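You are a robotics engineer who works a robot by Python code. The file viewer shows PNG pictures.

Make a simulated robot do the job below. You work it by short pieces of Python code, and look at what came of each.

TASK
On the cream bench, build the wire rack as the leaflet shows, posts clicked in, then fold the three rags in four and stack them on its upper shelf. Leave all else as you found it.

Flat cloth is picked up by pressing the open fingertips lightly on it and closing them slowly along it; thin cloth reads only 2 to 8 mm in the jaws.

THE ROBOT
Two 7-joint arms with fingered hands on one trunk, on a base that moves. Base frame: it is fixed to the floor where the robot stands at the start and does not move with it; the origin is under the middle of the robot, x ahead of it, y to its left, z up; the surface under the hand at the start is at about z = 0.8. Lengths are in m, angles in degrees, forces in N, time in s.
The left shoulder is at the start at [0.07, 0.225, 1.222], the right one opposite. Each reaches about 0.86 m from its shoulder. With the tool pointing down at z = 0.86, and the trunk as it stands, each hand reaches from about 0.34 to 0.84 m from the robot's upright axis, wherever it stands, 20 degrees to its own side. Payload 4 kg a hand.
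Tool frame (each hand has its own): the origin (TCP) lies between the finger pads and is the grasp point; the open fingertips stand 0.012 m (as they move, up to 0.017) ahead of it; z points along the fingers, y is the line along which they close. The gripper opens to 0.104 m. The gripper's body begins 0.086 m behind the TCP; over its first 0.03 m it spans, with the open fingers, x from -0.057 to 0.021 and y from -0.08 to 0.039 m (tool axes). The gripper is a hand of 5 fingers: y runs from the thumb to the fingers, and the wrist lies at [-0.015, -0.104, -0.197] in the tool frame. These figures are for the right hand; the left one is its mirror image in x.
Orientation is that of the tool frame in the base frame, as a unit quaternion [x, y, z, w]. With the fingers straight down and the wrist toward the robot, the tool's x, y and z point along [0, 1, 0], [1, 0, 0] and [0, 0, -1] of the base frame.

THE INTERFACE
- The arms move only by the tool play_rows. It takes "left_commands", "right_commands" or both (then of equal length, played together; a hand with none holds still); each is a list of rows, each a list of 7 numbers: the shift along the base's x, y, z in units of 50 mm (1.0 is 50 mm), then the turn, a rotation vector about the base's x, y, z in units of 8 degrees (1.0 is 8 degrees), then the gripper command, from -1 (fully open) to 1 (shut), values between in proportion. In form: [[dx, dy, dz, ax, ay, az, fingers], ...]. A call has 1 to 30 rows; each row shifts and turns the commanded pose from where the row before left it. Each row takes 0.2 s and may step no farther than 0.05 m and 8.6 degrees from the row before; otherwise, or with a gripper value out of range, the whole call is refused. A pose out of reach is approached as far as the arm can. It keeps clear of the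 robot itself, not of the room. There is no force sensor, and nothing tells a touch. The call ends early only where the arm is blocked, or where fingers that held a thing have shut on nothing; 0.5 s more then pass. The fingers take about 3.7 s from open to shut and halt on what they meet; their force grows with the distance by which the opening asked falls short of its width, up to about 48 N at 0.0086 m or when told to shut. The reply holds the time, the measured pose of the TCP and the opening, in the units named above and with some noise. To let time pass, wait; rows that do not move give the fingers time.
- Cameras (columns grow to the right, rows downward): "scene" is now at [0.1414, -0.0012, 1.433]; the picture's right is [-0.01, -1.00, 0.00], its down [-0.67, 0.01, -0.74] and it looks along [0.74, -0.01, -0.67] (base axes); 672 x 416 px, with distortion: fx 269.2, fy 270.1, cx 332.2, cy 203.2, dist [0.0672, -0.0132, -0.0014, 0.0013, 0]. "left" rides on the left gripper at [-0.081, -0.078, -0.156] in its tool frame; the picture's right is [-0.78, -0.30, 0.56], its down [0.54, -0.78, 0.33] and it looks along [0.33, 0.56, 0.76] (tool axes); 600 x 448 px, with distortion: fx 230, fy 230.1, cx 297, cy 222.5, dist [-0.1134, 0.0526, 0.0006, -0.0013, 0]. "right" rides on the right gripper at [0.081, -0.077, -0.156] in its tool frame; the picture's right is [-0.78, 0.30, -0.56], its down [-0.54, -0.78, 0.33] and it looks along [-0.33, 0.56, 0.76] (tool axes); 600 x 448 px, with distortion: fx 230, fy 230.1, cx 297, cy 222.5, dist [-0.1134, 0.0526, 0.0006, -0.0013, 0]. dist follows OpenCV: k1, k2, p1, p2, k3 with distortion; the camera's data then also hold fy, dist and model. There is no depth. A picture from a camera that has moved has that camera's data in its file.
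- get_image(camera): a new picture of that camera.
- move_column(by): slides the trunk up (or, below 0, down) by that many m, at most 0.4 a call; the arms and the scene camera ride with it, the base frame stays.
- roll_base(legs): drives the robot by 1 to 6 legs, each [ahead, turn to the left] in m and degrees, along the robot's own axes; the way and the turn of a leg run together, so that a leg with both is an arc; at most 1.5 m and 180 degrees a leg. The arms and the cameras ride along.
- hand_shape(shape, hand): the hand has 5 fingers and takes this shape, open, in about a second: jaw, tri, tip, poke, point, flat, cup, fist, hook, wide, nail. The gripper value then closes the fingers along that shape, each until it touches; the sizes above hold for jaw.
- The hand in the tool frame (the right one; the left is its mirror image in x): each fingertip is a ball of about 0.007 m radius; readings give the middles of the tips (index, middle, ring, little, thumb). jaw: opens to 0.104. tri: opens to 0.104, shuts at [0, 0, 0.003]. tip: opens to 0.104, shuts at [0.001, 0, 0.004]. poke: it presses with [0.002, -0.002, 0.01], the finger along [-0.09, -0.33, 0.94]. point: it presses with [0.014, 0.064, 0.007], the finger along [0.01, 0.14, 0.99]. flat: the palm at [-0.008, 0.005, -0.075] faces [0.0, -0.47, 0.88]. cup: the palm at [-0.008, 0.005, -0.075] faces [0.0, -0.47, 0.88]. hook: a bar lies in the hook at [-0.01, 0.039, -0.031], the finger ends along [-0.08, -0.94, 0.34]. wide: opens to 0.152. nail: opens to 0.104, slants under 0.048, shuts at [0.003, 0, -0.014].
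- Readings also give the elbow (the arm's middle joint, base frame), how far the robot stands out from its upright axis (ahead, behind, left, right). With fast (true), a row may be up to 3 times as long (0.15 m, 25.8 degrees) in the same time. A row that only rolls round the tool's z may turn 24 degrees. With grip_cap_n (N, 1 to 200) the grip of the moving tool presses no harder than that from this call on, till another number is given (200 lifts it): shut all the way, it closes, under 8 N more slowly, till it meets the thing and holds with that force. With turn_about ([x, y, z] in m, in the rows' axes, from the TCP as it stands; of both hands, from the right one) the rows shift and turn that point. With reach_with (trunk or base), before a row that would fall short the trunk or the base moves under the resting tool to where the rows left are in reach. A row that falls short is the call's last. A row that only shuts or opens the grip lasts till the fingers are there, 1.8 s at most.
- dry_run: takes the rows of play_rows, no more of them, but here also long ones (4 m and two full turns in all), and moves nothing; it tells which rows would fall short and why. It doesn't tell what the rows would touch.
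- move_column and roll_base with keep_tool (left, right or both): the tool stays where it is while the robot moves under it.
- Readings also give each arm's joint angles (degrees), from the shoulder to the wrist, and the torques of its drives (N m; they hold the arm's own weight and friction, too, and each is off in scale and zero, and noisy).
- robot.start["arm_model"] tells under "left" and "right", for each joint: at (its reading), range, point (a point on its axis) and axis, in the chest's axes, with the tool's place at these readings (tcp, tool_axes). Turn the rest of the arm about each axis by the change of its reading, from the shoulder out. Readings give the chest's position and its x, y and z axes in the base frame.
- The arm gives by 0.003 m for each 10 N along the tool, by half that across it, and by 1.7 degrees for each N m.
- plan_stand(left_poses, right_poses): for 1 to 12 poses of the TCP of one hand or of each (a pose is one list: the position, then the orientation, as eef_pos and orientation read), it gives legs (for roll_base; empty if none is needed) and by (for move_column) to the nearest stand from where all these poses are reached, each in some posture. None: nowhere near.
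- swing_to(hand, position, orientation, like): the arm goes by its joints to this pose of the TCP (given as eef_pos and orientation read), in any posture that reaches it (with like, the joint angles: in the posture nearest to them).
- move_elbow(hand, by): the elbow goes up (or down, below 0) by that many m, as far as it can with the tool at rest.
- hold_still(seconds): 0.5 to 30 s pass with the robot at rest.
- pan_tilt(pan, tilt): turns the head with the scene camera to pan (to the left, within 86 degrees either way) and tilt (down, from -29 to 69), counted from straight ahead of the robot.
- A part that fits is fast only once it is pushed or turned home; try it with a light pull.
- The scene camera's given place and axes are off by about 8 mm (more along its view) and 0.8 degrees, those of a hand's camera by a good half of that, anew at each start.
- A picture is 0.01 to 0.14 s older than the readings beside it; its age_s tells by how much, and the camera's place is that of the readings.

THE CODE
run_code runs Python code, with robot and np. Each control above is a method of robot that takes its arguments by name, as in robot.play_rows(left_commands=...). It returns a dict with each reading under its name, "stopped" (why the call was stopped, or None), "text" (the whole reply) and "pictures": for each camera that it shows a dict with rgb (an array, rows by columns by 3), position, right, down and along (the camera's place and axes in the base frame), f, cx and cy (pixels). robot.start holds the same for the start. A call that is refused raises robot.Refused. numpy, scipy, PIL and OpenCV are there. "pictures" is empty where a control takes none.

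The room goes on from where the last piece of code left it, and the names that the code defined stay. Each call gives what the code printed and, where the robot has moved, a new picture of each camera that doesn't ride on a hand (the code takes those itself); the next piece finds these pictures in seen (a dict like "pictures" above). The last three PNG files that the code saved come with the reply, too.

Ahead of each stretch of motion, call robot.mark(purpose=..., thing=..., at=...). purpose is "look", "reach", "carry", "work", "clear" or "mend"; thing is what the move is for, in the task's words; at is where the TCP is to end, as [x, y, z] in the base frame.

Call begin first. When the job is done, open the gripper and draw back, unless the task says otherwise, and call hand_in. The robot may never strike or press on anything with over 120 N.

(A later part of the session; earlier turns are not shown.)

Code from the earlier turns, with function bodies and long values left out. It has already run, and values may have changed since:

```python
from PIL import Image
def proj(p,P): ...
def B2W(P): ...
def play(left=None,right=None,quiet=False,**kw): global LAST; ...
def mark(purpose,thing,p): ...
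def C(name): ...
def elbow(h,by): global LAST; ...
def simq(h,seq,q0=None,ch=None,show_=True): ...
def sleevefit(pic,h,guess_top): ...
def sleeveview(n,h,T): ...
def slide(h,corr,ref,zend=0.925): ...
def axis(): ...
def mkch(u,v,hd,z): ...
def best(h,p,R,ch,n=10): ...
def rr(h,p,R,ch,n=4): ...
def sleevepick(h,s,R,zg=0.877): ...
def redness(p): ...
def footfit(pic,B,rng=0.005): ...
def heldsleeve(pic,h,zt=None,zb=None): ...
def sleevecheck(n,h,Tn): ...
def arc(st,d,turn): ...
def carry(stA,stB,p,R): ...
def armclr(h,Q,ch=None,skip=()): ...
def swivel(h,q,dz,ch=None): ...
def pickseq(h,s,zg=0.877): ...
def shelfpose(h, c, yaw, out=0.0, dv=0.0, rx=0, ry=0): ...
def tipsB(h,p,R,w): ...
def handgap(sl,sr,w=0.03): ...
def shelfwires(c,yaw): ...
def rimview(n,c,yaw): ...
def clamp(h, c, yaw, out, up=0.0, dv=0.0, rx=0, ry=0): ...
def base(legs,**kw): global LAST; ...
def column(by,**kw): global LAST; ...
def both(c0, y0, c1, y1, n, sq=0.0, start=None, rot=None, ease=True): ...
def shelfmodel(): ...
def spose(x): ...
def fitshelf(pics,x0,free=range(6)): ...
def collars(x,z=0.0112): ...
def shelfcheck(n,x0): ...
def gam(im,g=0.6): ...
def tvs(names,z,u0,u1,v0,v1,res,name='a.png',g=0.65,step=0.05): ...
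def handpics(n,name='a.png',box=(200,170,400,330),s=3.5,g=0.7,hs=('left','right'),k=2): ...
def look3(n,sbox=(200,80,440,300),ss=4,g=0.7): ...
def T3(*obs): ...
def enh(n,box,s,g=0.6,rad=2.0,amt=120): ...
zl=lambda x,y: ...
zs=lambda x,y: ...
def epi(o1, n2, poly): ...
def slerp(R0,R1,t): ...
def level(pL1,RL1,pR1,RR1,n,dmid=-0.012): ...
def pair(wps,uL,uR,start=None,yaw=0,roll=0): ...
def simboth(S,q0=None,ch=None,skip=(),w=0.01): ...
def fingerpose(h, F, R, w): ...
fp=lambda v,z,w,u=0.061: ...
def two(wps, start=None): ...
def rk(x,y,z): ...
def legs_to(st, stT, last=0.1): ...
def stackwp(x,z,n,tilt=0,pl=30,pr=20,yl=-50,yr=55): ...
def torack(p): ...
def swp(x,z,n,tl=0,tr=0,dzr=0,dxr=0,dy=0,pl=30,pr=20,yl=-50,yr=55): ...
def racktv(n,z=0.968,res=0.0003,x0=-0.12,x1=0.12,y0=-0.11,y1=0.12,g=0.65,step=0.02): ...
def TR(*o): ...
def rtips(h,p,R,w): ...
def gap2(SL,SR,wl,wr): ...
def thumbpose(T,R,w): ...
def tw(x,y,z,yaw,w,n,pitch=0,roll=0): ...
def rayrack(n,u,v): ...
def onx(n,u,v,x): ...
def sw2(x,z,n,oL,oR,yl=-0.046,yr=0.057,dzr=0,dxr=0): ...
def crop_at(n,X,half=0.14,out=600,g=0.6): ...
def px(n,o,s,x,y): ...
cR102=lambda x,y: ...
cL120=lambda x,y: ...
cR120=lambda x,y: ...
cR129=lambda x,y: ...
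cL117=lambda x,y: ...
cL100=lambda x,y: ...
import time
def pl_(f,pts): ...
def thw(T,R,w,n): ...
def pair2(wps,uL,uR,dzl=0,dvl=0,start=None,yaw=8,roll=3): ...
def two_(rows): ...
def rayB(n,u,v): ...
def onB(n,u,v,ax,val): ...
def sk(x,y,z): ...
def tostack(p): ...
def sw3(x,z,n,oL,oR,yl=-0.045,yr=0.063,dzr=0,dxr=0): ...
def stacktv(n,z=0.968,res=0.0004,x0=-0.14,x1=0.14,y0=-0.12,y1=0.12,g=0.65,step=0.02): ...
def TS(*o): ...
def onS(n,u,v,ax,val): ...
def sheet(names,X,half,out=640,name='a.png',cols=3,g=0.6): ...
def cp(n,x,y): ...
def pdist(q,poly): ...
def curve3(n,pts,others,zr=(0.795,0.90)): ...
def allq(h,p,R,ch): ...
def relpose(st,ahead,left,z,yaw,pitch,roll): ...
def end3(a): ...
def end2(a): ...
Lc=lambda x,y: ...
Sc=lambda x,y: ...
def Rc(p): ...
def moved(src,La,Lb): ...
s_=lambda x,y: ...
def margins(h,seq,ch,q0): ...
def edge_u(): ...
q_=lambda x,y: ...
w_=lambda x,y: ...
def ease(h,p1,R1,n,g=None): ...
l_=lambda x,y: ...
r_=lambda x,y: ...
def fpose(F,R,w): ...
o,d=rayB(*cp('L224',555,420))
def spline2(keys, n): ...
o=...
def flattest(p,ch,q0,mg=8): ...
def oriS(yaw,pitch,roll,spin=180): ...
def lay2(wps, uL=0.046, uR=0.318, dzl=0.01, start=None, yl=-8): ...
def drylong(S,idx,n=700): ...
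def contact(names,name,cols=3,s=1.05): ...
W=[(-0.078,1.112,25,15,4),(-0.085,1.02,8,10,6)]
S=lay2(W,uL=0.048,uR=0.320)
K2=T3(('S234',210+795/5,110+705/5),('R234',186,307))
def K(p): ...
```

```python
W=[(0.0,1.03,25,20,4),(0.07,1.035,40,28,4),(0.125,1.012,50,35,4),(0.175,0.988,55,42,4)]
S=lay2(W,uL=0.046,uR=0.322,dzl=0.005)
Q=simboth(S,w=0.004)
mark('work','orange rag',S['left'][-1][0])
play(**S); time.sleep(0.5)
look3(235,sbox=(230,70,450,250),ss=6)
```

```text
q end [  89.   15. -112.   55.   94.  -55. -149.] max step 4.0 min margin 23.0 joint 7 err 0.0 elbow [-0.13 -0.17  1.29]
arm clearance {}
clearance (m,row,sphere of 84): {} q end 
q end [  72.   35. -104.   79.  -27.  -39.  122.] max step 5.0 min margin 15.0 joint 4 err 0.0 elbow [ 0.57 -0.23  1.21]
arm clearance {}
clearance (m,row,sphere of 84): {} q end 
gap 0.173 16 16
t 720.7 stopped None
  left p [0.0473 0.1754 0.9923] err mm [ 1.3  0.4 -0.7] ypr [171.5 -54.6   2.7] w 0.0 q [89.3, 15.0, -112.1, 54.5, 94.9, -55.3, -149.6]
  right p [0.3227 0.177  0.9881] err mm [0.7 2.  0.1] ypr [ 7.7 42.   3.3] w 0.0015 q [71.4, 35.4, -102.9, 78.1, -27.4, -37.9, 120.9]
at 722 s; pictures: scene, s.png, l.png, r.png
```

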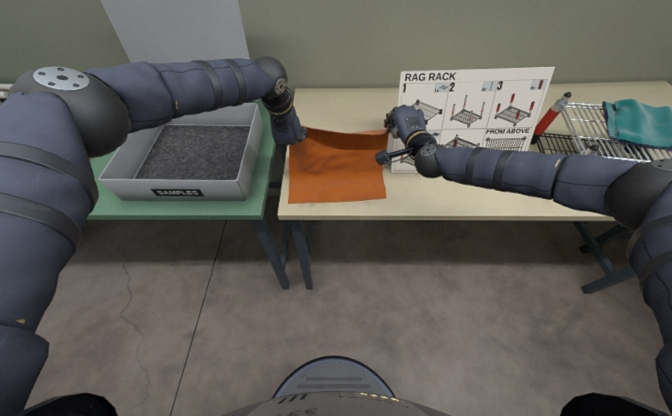

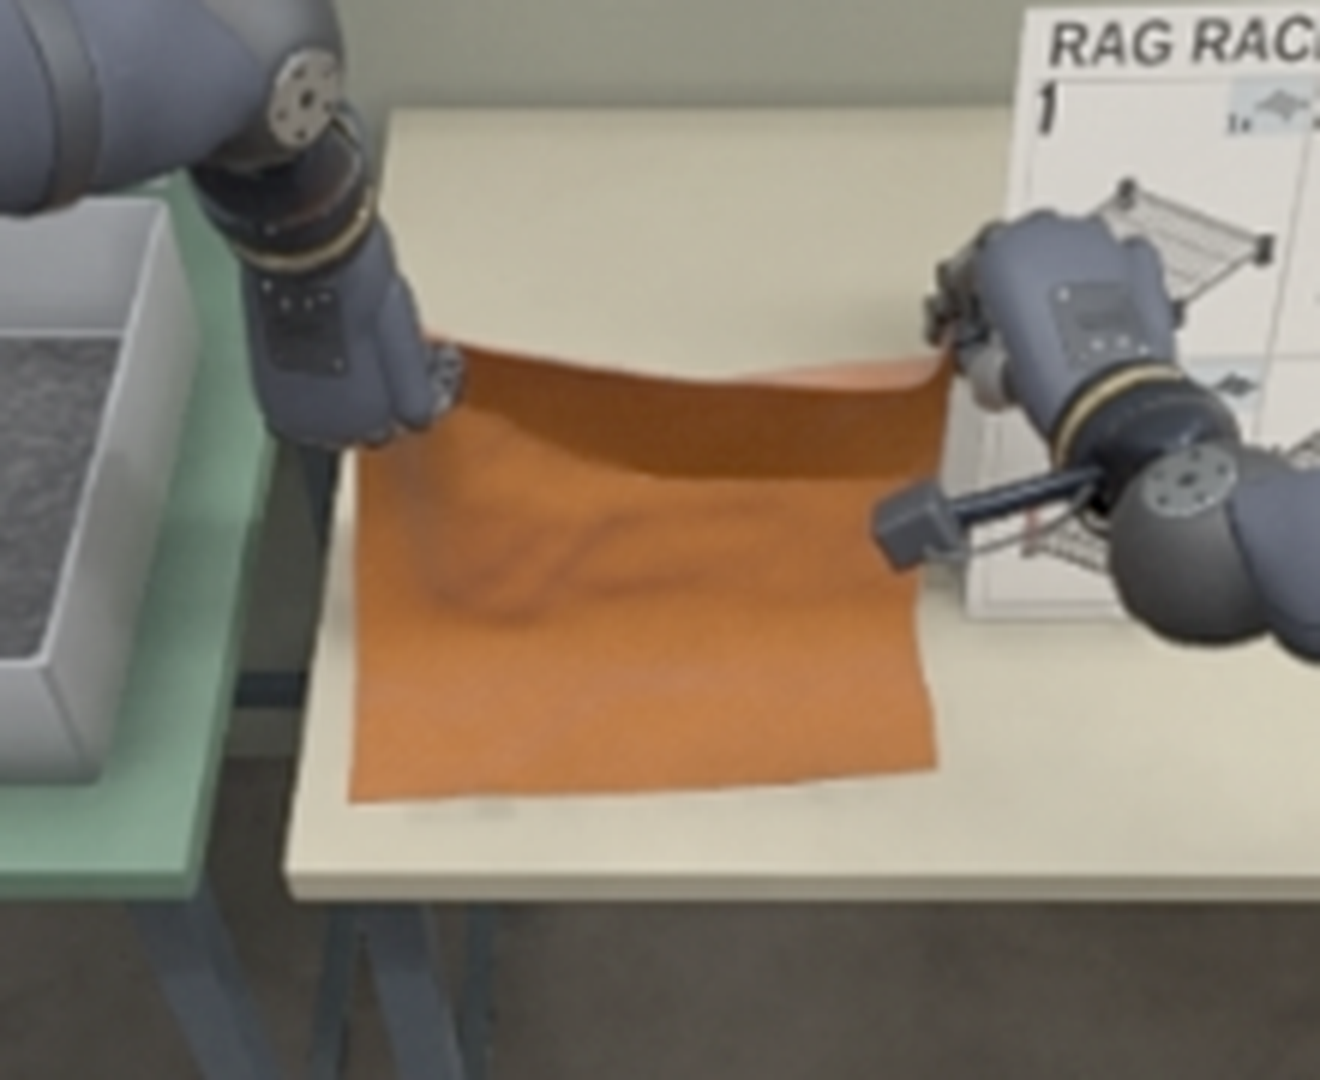

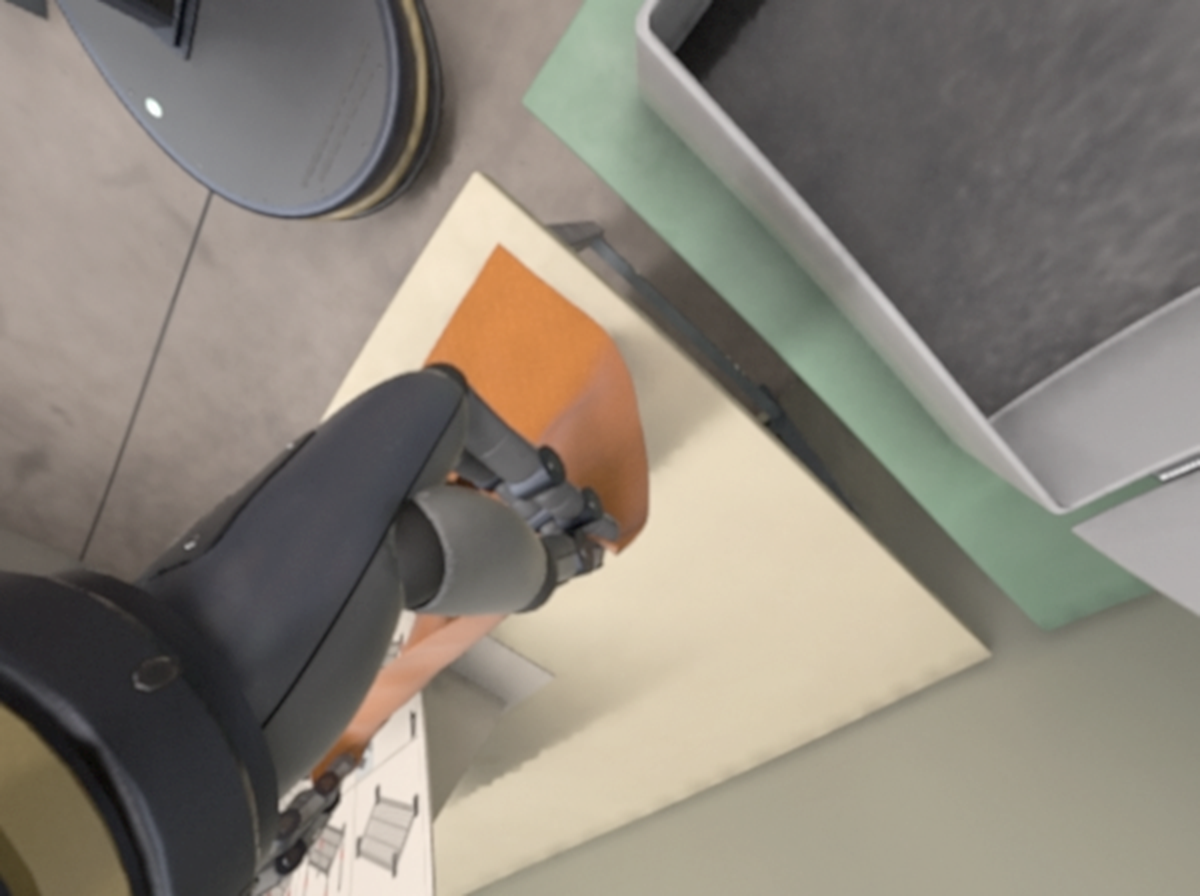

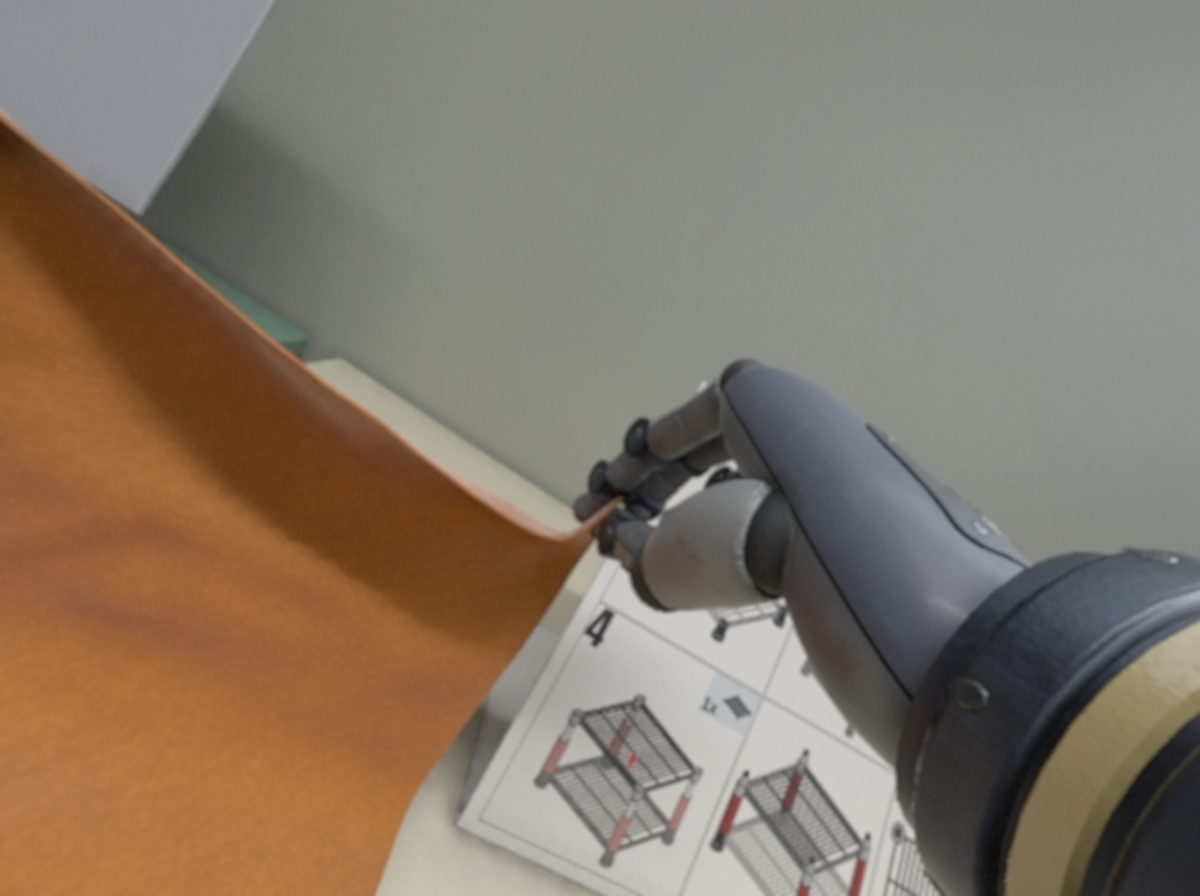

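```python
tvs(['S235','L235'],0.801,-0.03,0.40,-0.04,0.26,0.0005,name='a.png')
def onZ(n,u,v,z):
    o,d=rayB(n,u,v); return (o+d*(z-o[2])/d[2]).round(4)
print(onZ('S235',230+350/6,70+802/6,0.801),onZ('L235',249.5,122,0.801),onZ('S235',230+938/6,70+768/6,0.801))
print('bench corner',onZ('S235',230+287/6,70+872/6,0.80),onZ('L235',238.5,86,0.80))
```

```text
[0.0271 0.0485 0.801 ] [0.0237 0.05   0.801 ] [0.3354 0.0709 0.801 ]
bench corner [-0.0007  0.006   0.8   ] [-0.0037  0.0109  0.8   ]
at 722 s; pictures: a.png
```

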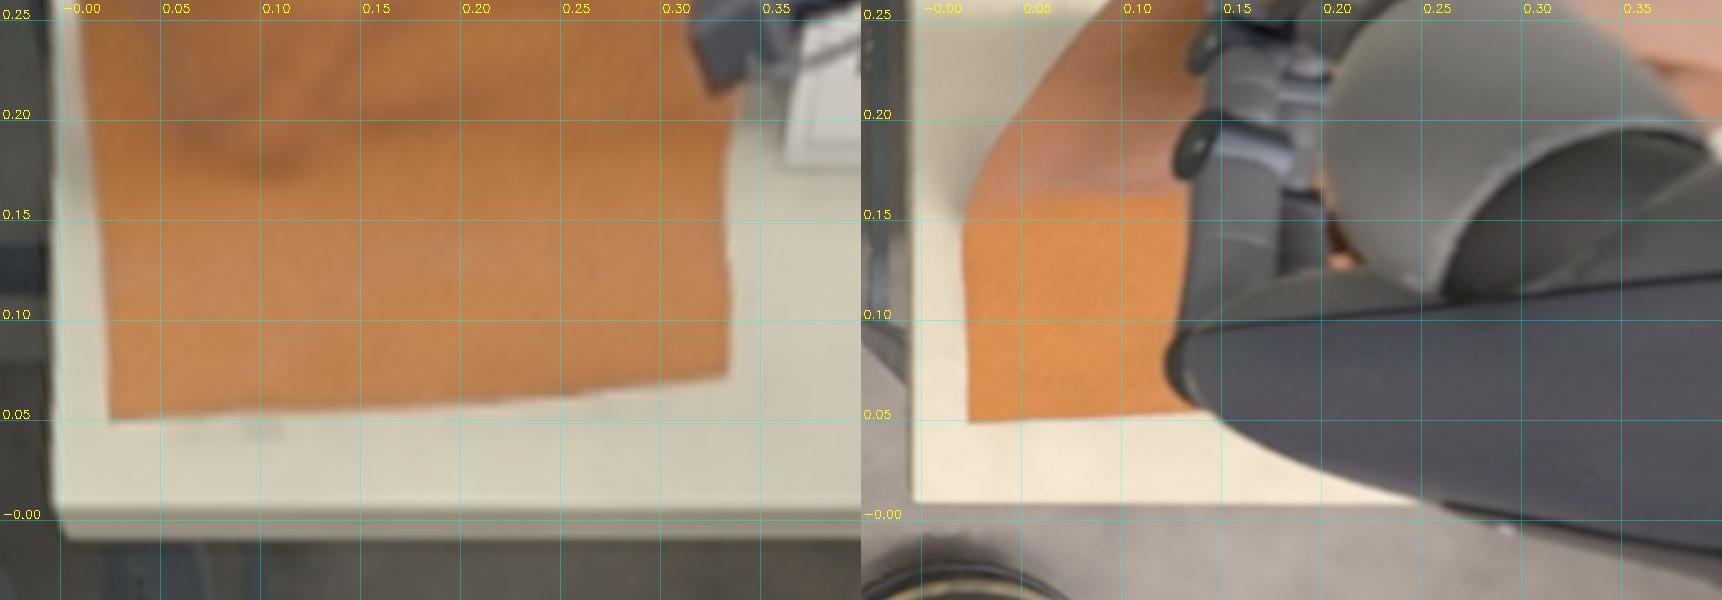

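```python
W=[(0.115,1.055,48,35,3),(0.05,1.118,40,27,3),(-0.01,1.128,33,20,3),(-0.055,1.112,28,15,3),(-0.056,1.068,25,15,3),(-0.005,1.062,30,20,3),(0.045,1.040,38,26,3),(0.085,1.003,46,33,3),(0.118,0.972,50,40,3)]
S=lay2(W,uL=0.046,uR=0.322,dzl=0.012)
Q=simboth(S,w=0.004)
mark('mend','orange rag',S['left'][-1][0])
play(**S); time.sleep(0.5)
look3(236,sbox=(230,70,450,250),ss=6)
tvs(['S236','L236'],0.801,-0.03,0.40,-0.04,0.26,0.0005,name='r.png')
```

```text
q end [  92.   21. -115.   70.   94.  -57. -140.] max step 7.0 min margin 26.0 joint 7 err 0.0 elbow [-0.16 -0.18  1.3 ]
arm clearance {}
clearance (m,row,sphere of 84): {} q end 
q end [  72.   40. -108.   91.  -26.  -46.  120.] max step 9.0 min margin 11.0 joint 4 err 0.0 elbow [ 0.59 -0.24  1.21]
arm clearance {}
clearance (m,row,sphere of 84): {} q end 
gap 0.175 27 27
t 728.1 stopped None
  left p [0.0467 0.1195 0.9837] err mm [ 0.7  1.5 -0.3] ypr [171.5 -49.9   2.7] w 0.0 q [91.9, 20.5, -114.0, 69.2, 93.2, -57.6, -141.0]
  right p [0.3219 0.1206 0.9723] err mm [-0.1  2.6  0.3] ypr [ 7.3 40.5  3.5] w 0.0015 q [72.2, 40.0, -108.5, 90.6, -26.6, -46.6, 121.2]
at 729 s; pictures: scene, s.png, l.png, r.png
```

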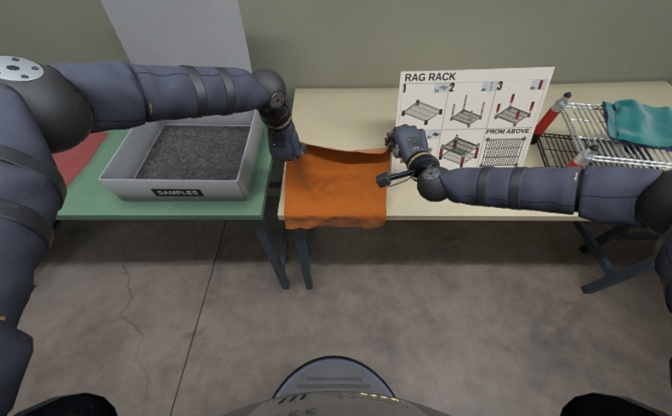

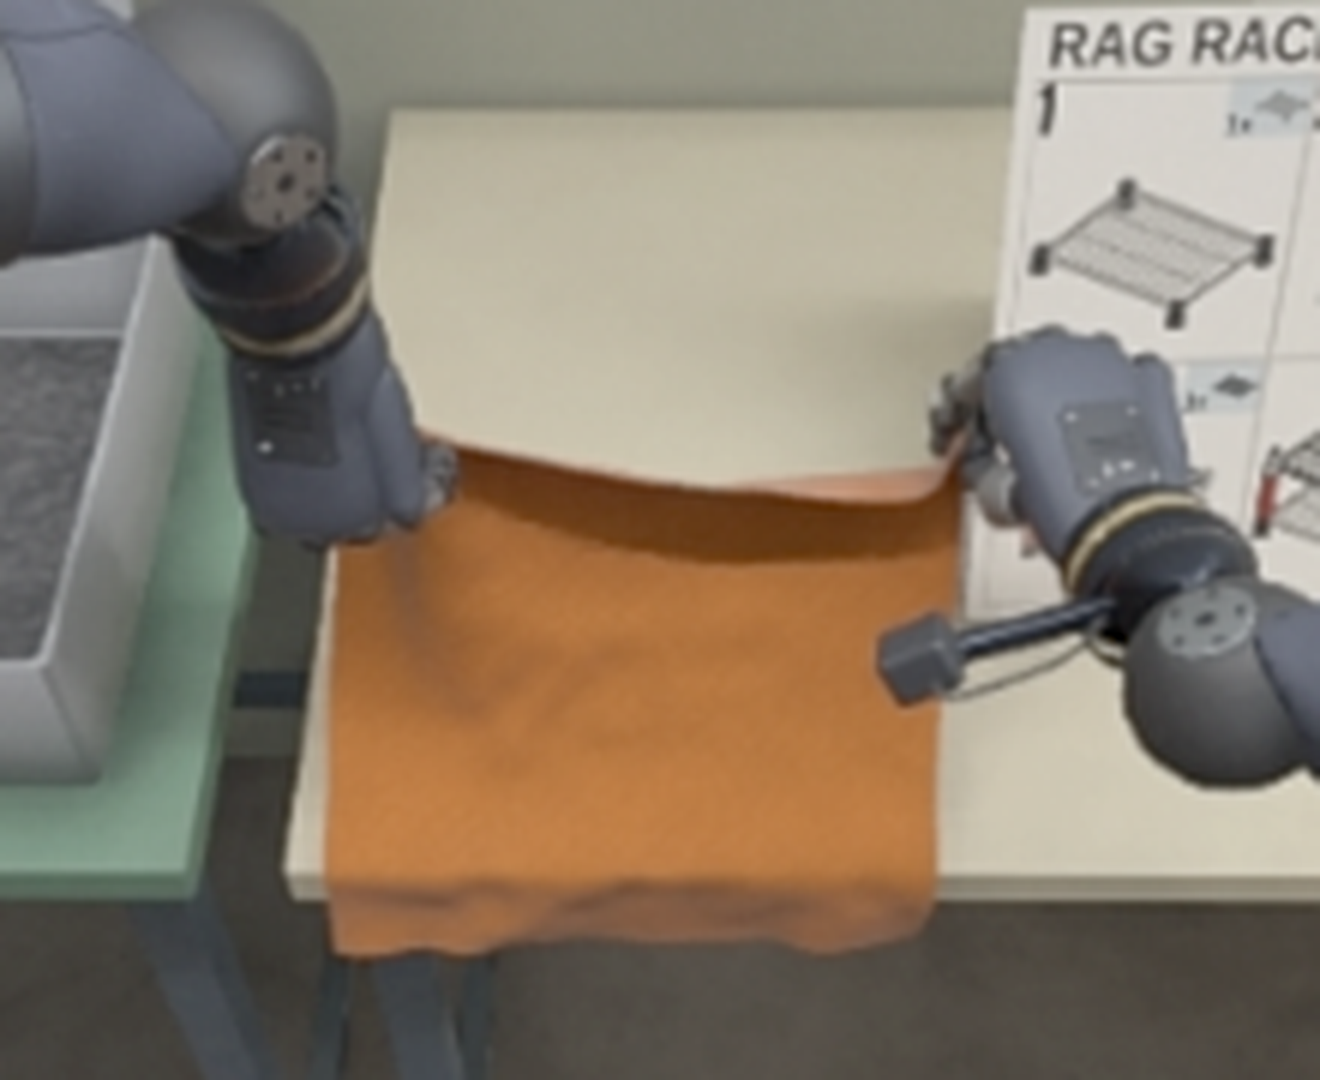

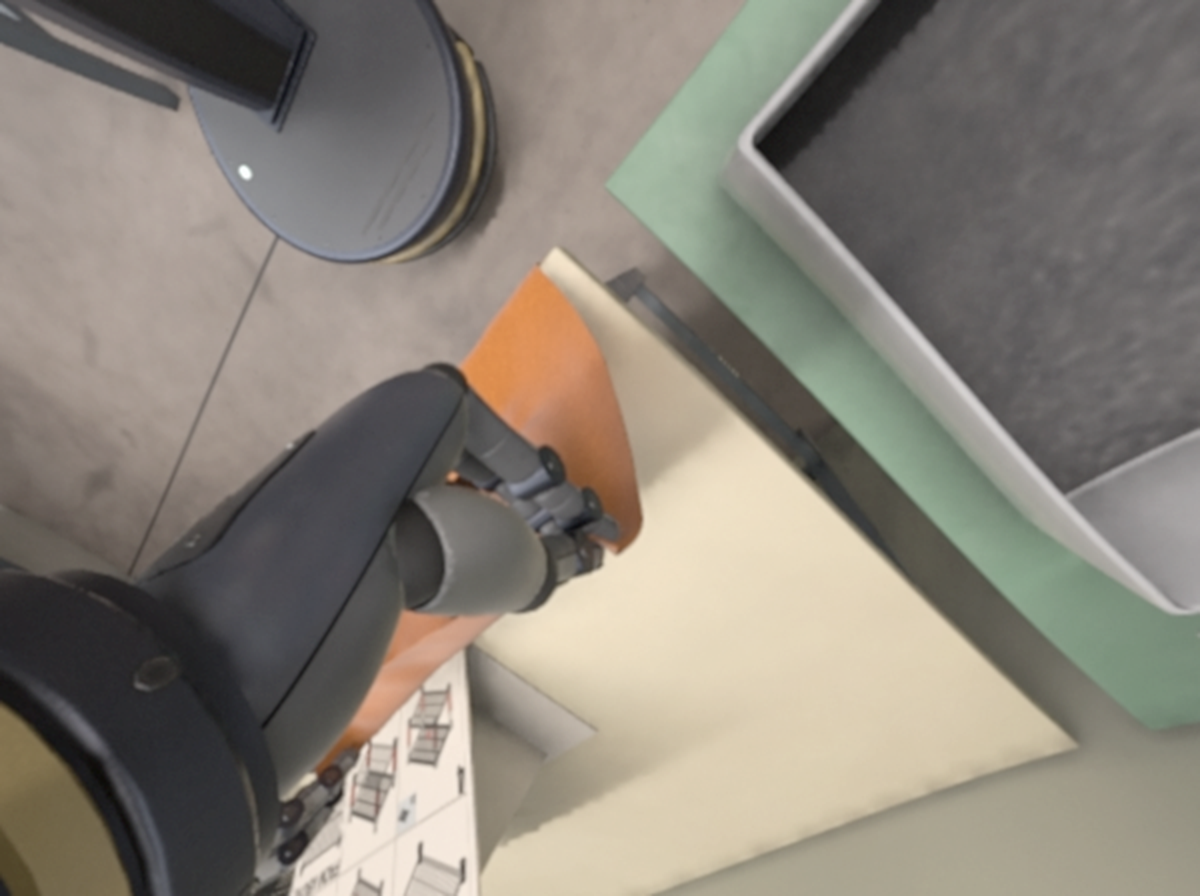

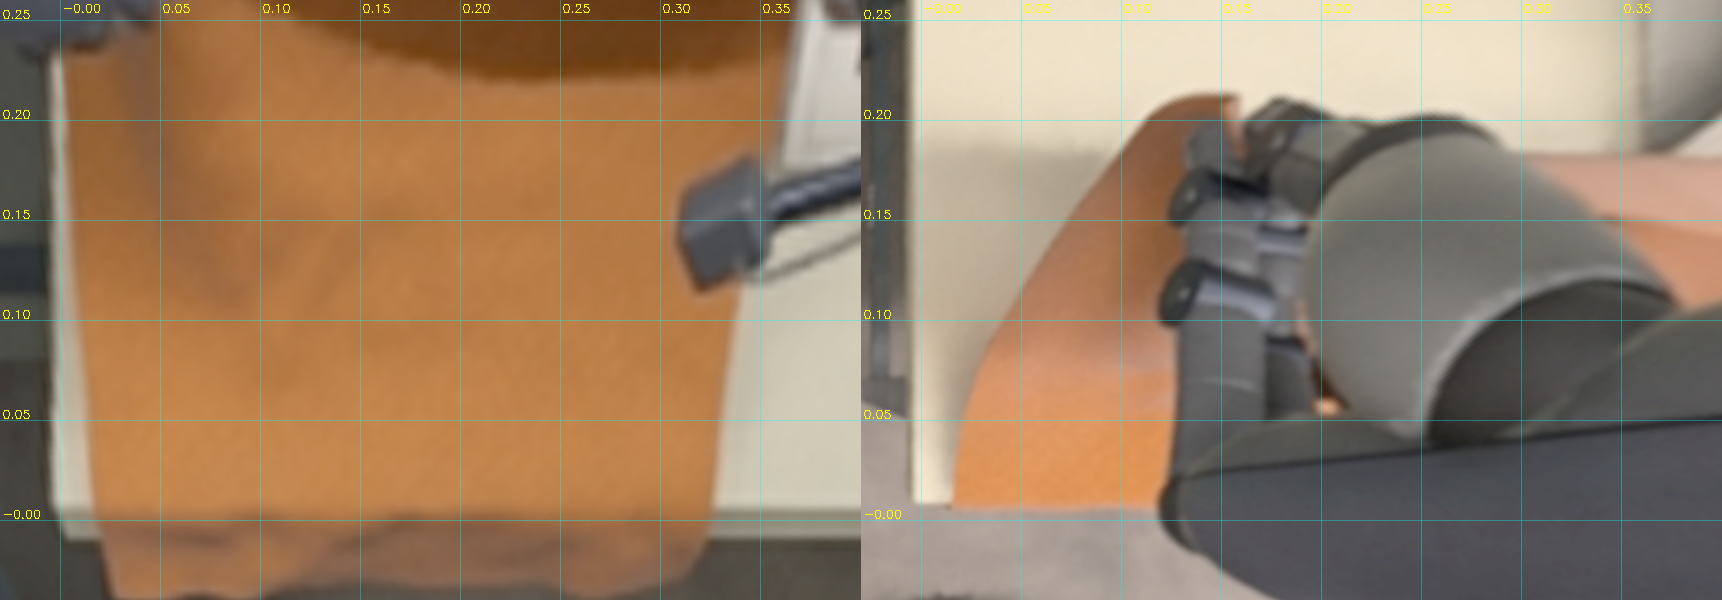

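```python
pS=[(230+x/6,70+y/6) for x,y in [(326,885),(329,800),(330,700),(330,650),(337,550),(350,450)]]
for x,y in [(540,268),(558,287),(575,308),(600,348),(612,380),(620,410),(635,480),(642,525)]:
    X,e=epi(('L236',x/2,y/2),'S236',pS); print(X.round(3),e)
print('first')
pS=[(230+x/6,70+y/6) for x,y in [(350,802),(356,700),(356,600),(356,500),(358,450),(365,350)]]
for x,y in [(499,245),(550,285),(600,328),(620,355),(635,400),(645,460),(648,510)]:
    X,e=epi(('L235',x/2,y/2),'S235',pS); print(X.round(3),e)
for x,y in [(338,955),(470,955),(650,940),(830,952),(925,930)]:
    o,d=rayB('S236',230+x/6,70+y/6); print([(o+d*(v-o[1])/d[1]).round(3) for v in (0.0,-0.01)])
```

```text
[0.017 0.008 0.789] 0.1
[0.017 0.028 0.797] 0.3
[0.018 0.048 0.809] 0.2
[0.019 0.078 0.84 ] 0.4
[0.022 0.096 0.871] 0.1
[0.026 0.108 0.893] 0.1
[0.034 0.131 0.934] 0.5
[0.04  0.142 0.957] 0.1
first
[0.026 0.05  0.798] 1.1
[0.024 0.095 0.795] 0.3
[0.022 0.143 0.801] 0.3
[0.022 0.164 0.82 ] 0.5
[0.027 0.183 0.869] 0.5
[0.034 0.197 0.92 ] 0.6
[0.04  0.205 0.951] 0.7
[array([0.015, 0.   , 0.727]), array([ 0.019, -0.01 ,  0.744])]
[array([0.087, 0.   , 0.727]), array([ 0.088, -0.01 ,  0.744])]
[array([0.184, 0.   , 0.743]), array([ 0.183, -0.01 ,  0.76 ])]
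[array([0.281, 0.   , 0.731]), array([ 0.278, -0.01 ,  0.749])]
[array([0.328, 0.   , 0.754]), array([ 0.324, -0.01 ,  0.771])]
at 729 s; pictures: none, as the robot has not moved
```

```python
W=[(0.150,0.946,52,44,6)]
S=lay2(W,uL=0.046,uR=0.322,dzl=0.012)
Q=simboth(S,w=0.004)
mark('work','orange rag',S['left'][-1][0])
play(**S); time.sleep(0.7)
look3(237,sbox=(230,100,450,250),ss=6)
tvs(['S237','L237'],0.801,-0.03,0.40,-0.06,0.24,0.0005,name='r.png')
```

```text
q end [  87.   17. -113.   59.   94.  -54. -146.] max step 2.0 min margin 26.0 joint 7 err 0.0 elbow [-0.13 -0.17  1.27]
arm clearance {}
clearance (m,row,sphere of 84): {} q end 
q end [  67.   35. -107.   79.  -37.  -44.  130.] max step 2.0 min margin 38.0 joint 3 err 0.0 elbow [ 0.57 -0.23  1.18]
arm clearance {}
clearance (m,row,sphere of 84): {} q end 
gap 0.188 6 6
t 730.3 stopped None
  left p [0.0464 0.1512 0.9586] err mm [0.4 1.2 0.6] ypr [171.6 -51.8   2.8] w 0.0 q [86.9, 16.3, -112.4, 57.8, 93.2, -55.2, -147.1]
  right p [0.3225 0.1525 0.9471] err mm [0.5 2.5 1.1] ypr [ 7.6 44.4  3. ] w 0.0015 q [66.6, 34.8, -105.5, 77.9, -37.8, -43.8, 129.5]
at 731 s; pictures: scene, s.png, l.png, r.png
```

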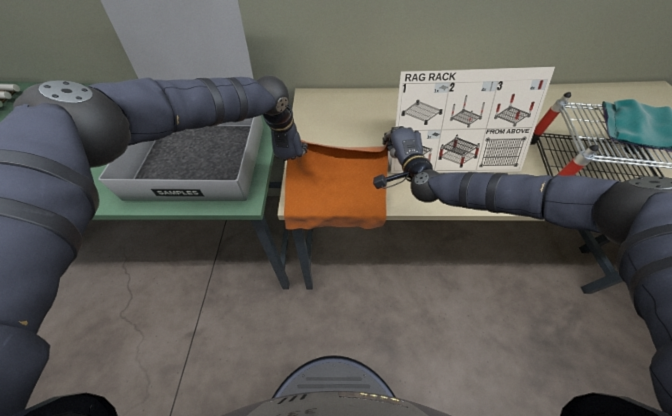

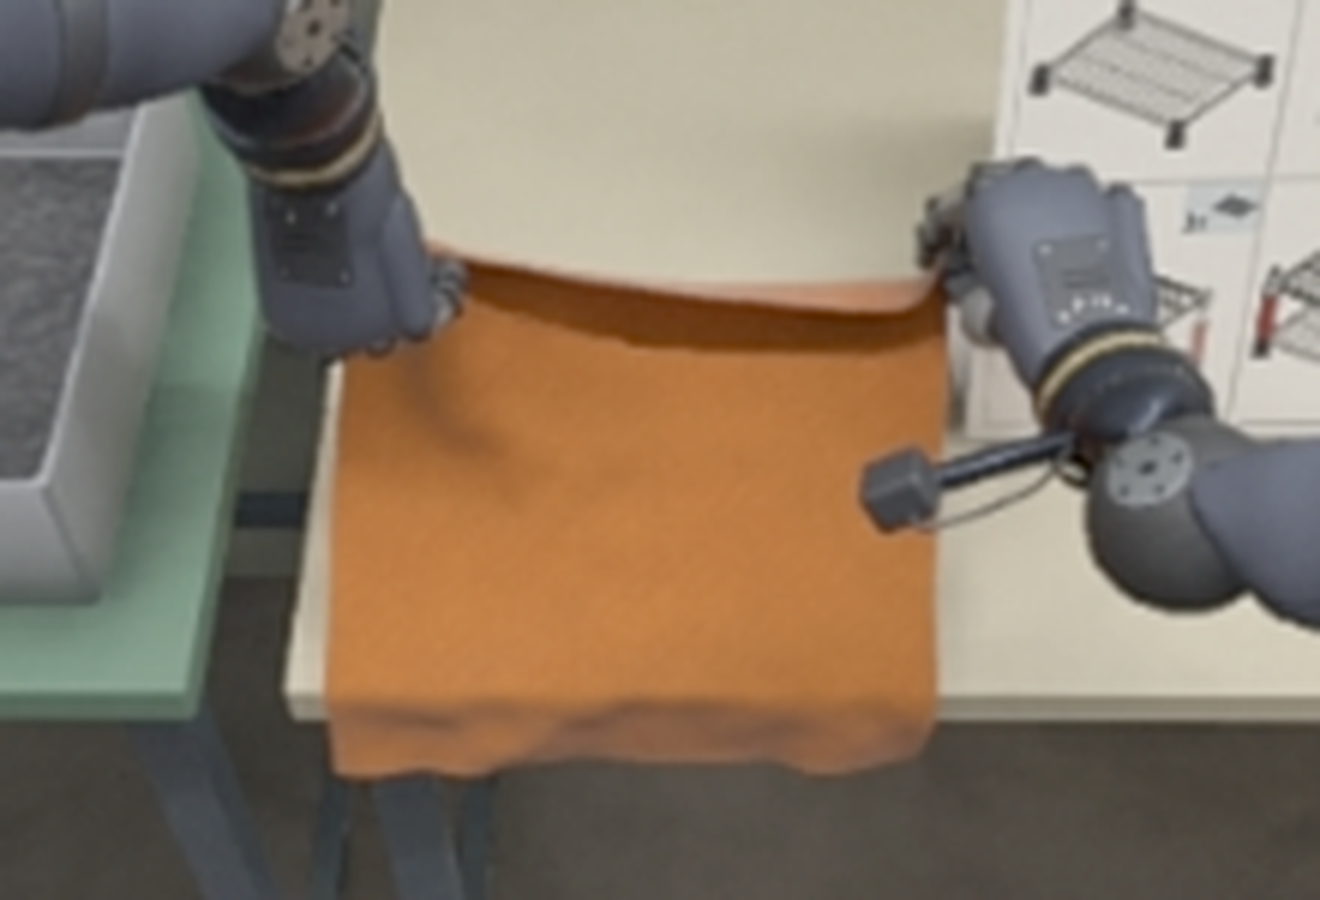

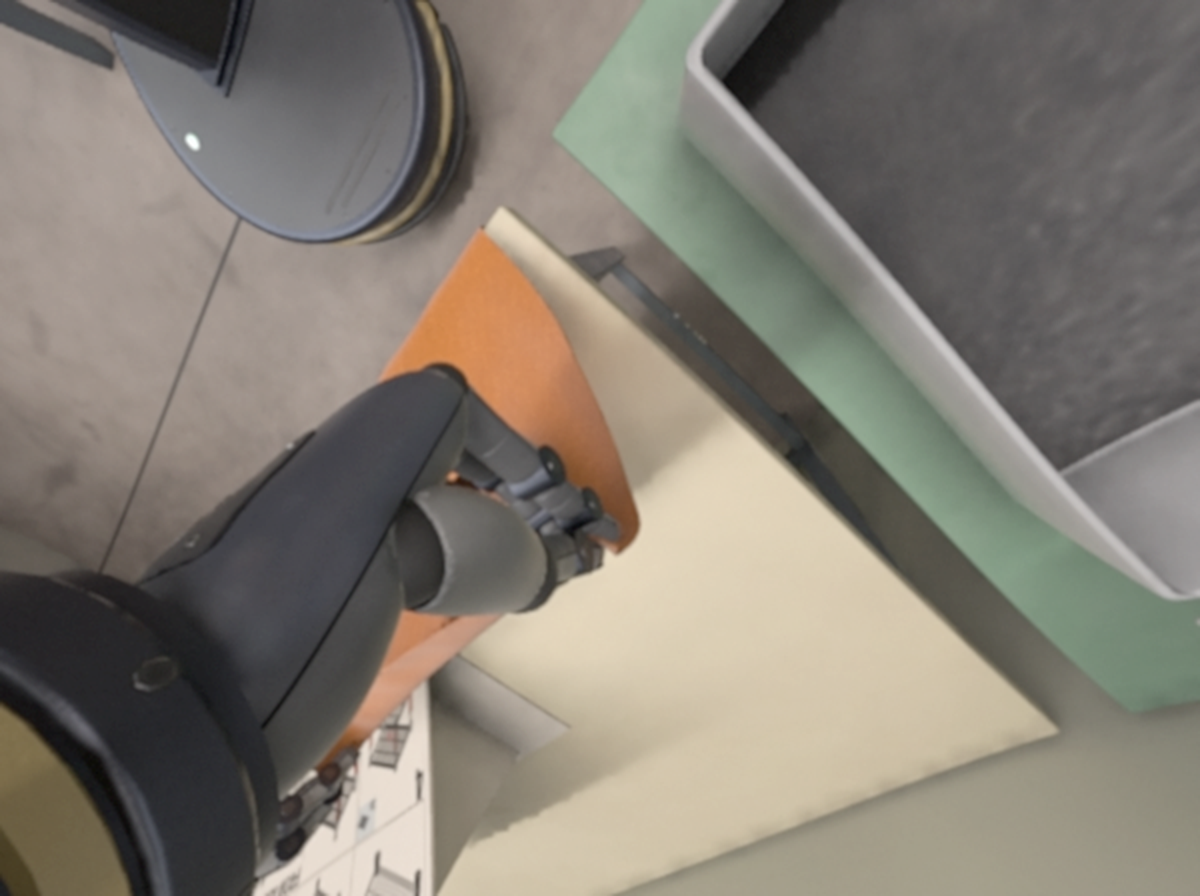

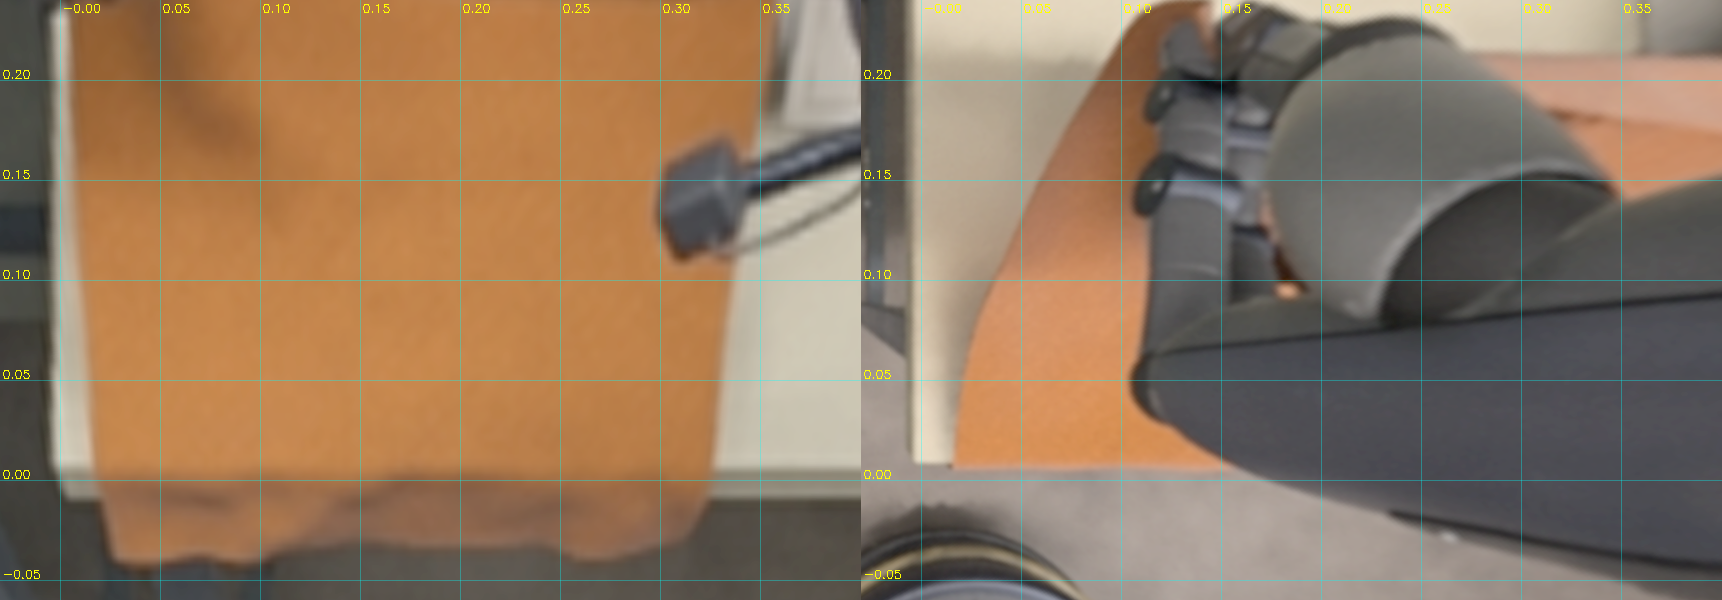

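```python
W=[(0.182,0.922,57,48,7,0.004,0.010)]
S=lay2(W,uL=0.044,uR=0.320)
Q=simboth(S,w=0.004)
mark('work','orange rag',S['left'][-1][0])
play(**S); time.sleep(0.5)
look3(238,sbox=(230,100,450,250),ss=6)
tvs(['S238','L238'],0.801,-0.03,0.40,-0.06,0.24,0.0005,name='r.png')
```

```text
q end [  82.   12. -112.   46.   92.  -49. -152.] max step 2.0 min margin 20.0 joint 7 err 0.0 elbow [-0.11 -0.17  1.24]
arm clearance {}
clearance (m,row,sphere of 84): {} q end 
q end [  63.   28. -105.   63.  -50.  -42.  141.] max step 2.0 min margin 31.0 joint 7 err 0.0 elbow [ 0.53 -0.23  1.16]
arm clearance {}
clearance (m,row,sphere of 84): {'leaflet': (0.0371, 6, 34)} q end 
gap 0.189 7 7
t 732.4 stopped None
  left p [0.0439 0.1878 0.9322] err mm [-0.1  1.8  0.2] ypr [171.5 -56.9   2.6] w 0.0 q [81.9, 11.6, -112.6, 45.5, 93.2, -48.4, -152.9]
  right p [0.3199 0.1847 0.9227] err mm [-0.1  2.7  0.7] ypr [ 7.5 48.1  3.4] w 0.0015 q [63.0, 27.7, -105.1, 62.5, -49.5, -41.8, 142.2]
at 734 s; pictures: scene, s.png, l.png, r.png
```

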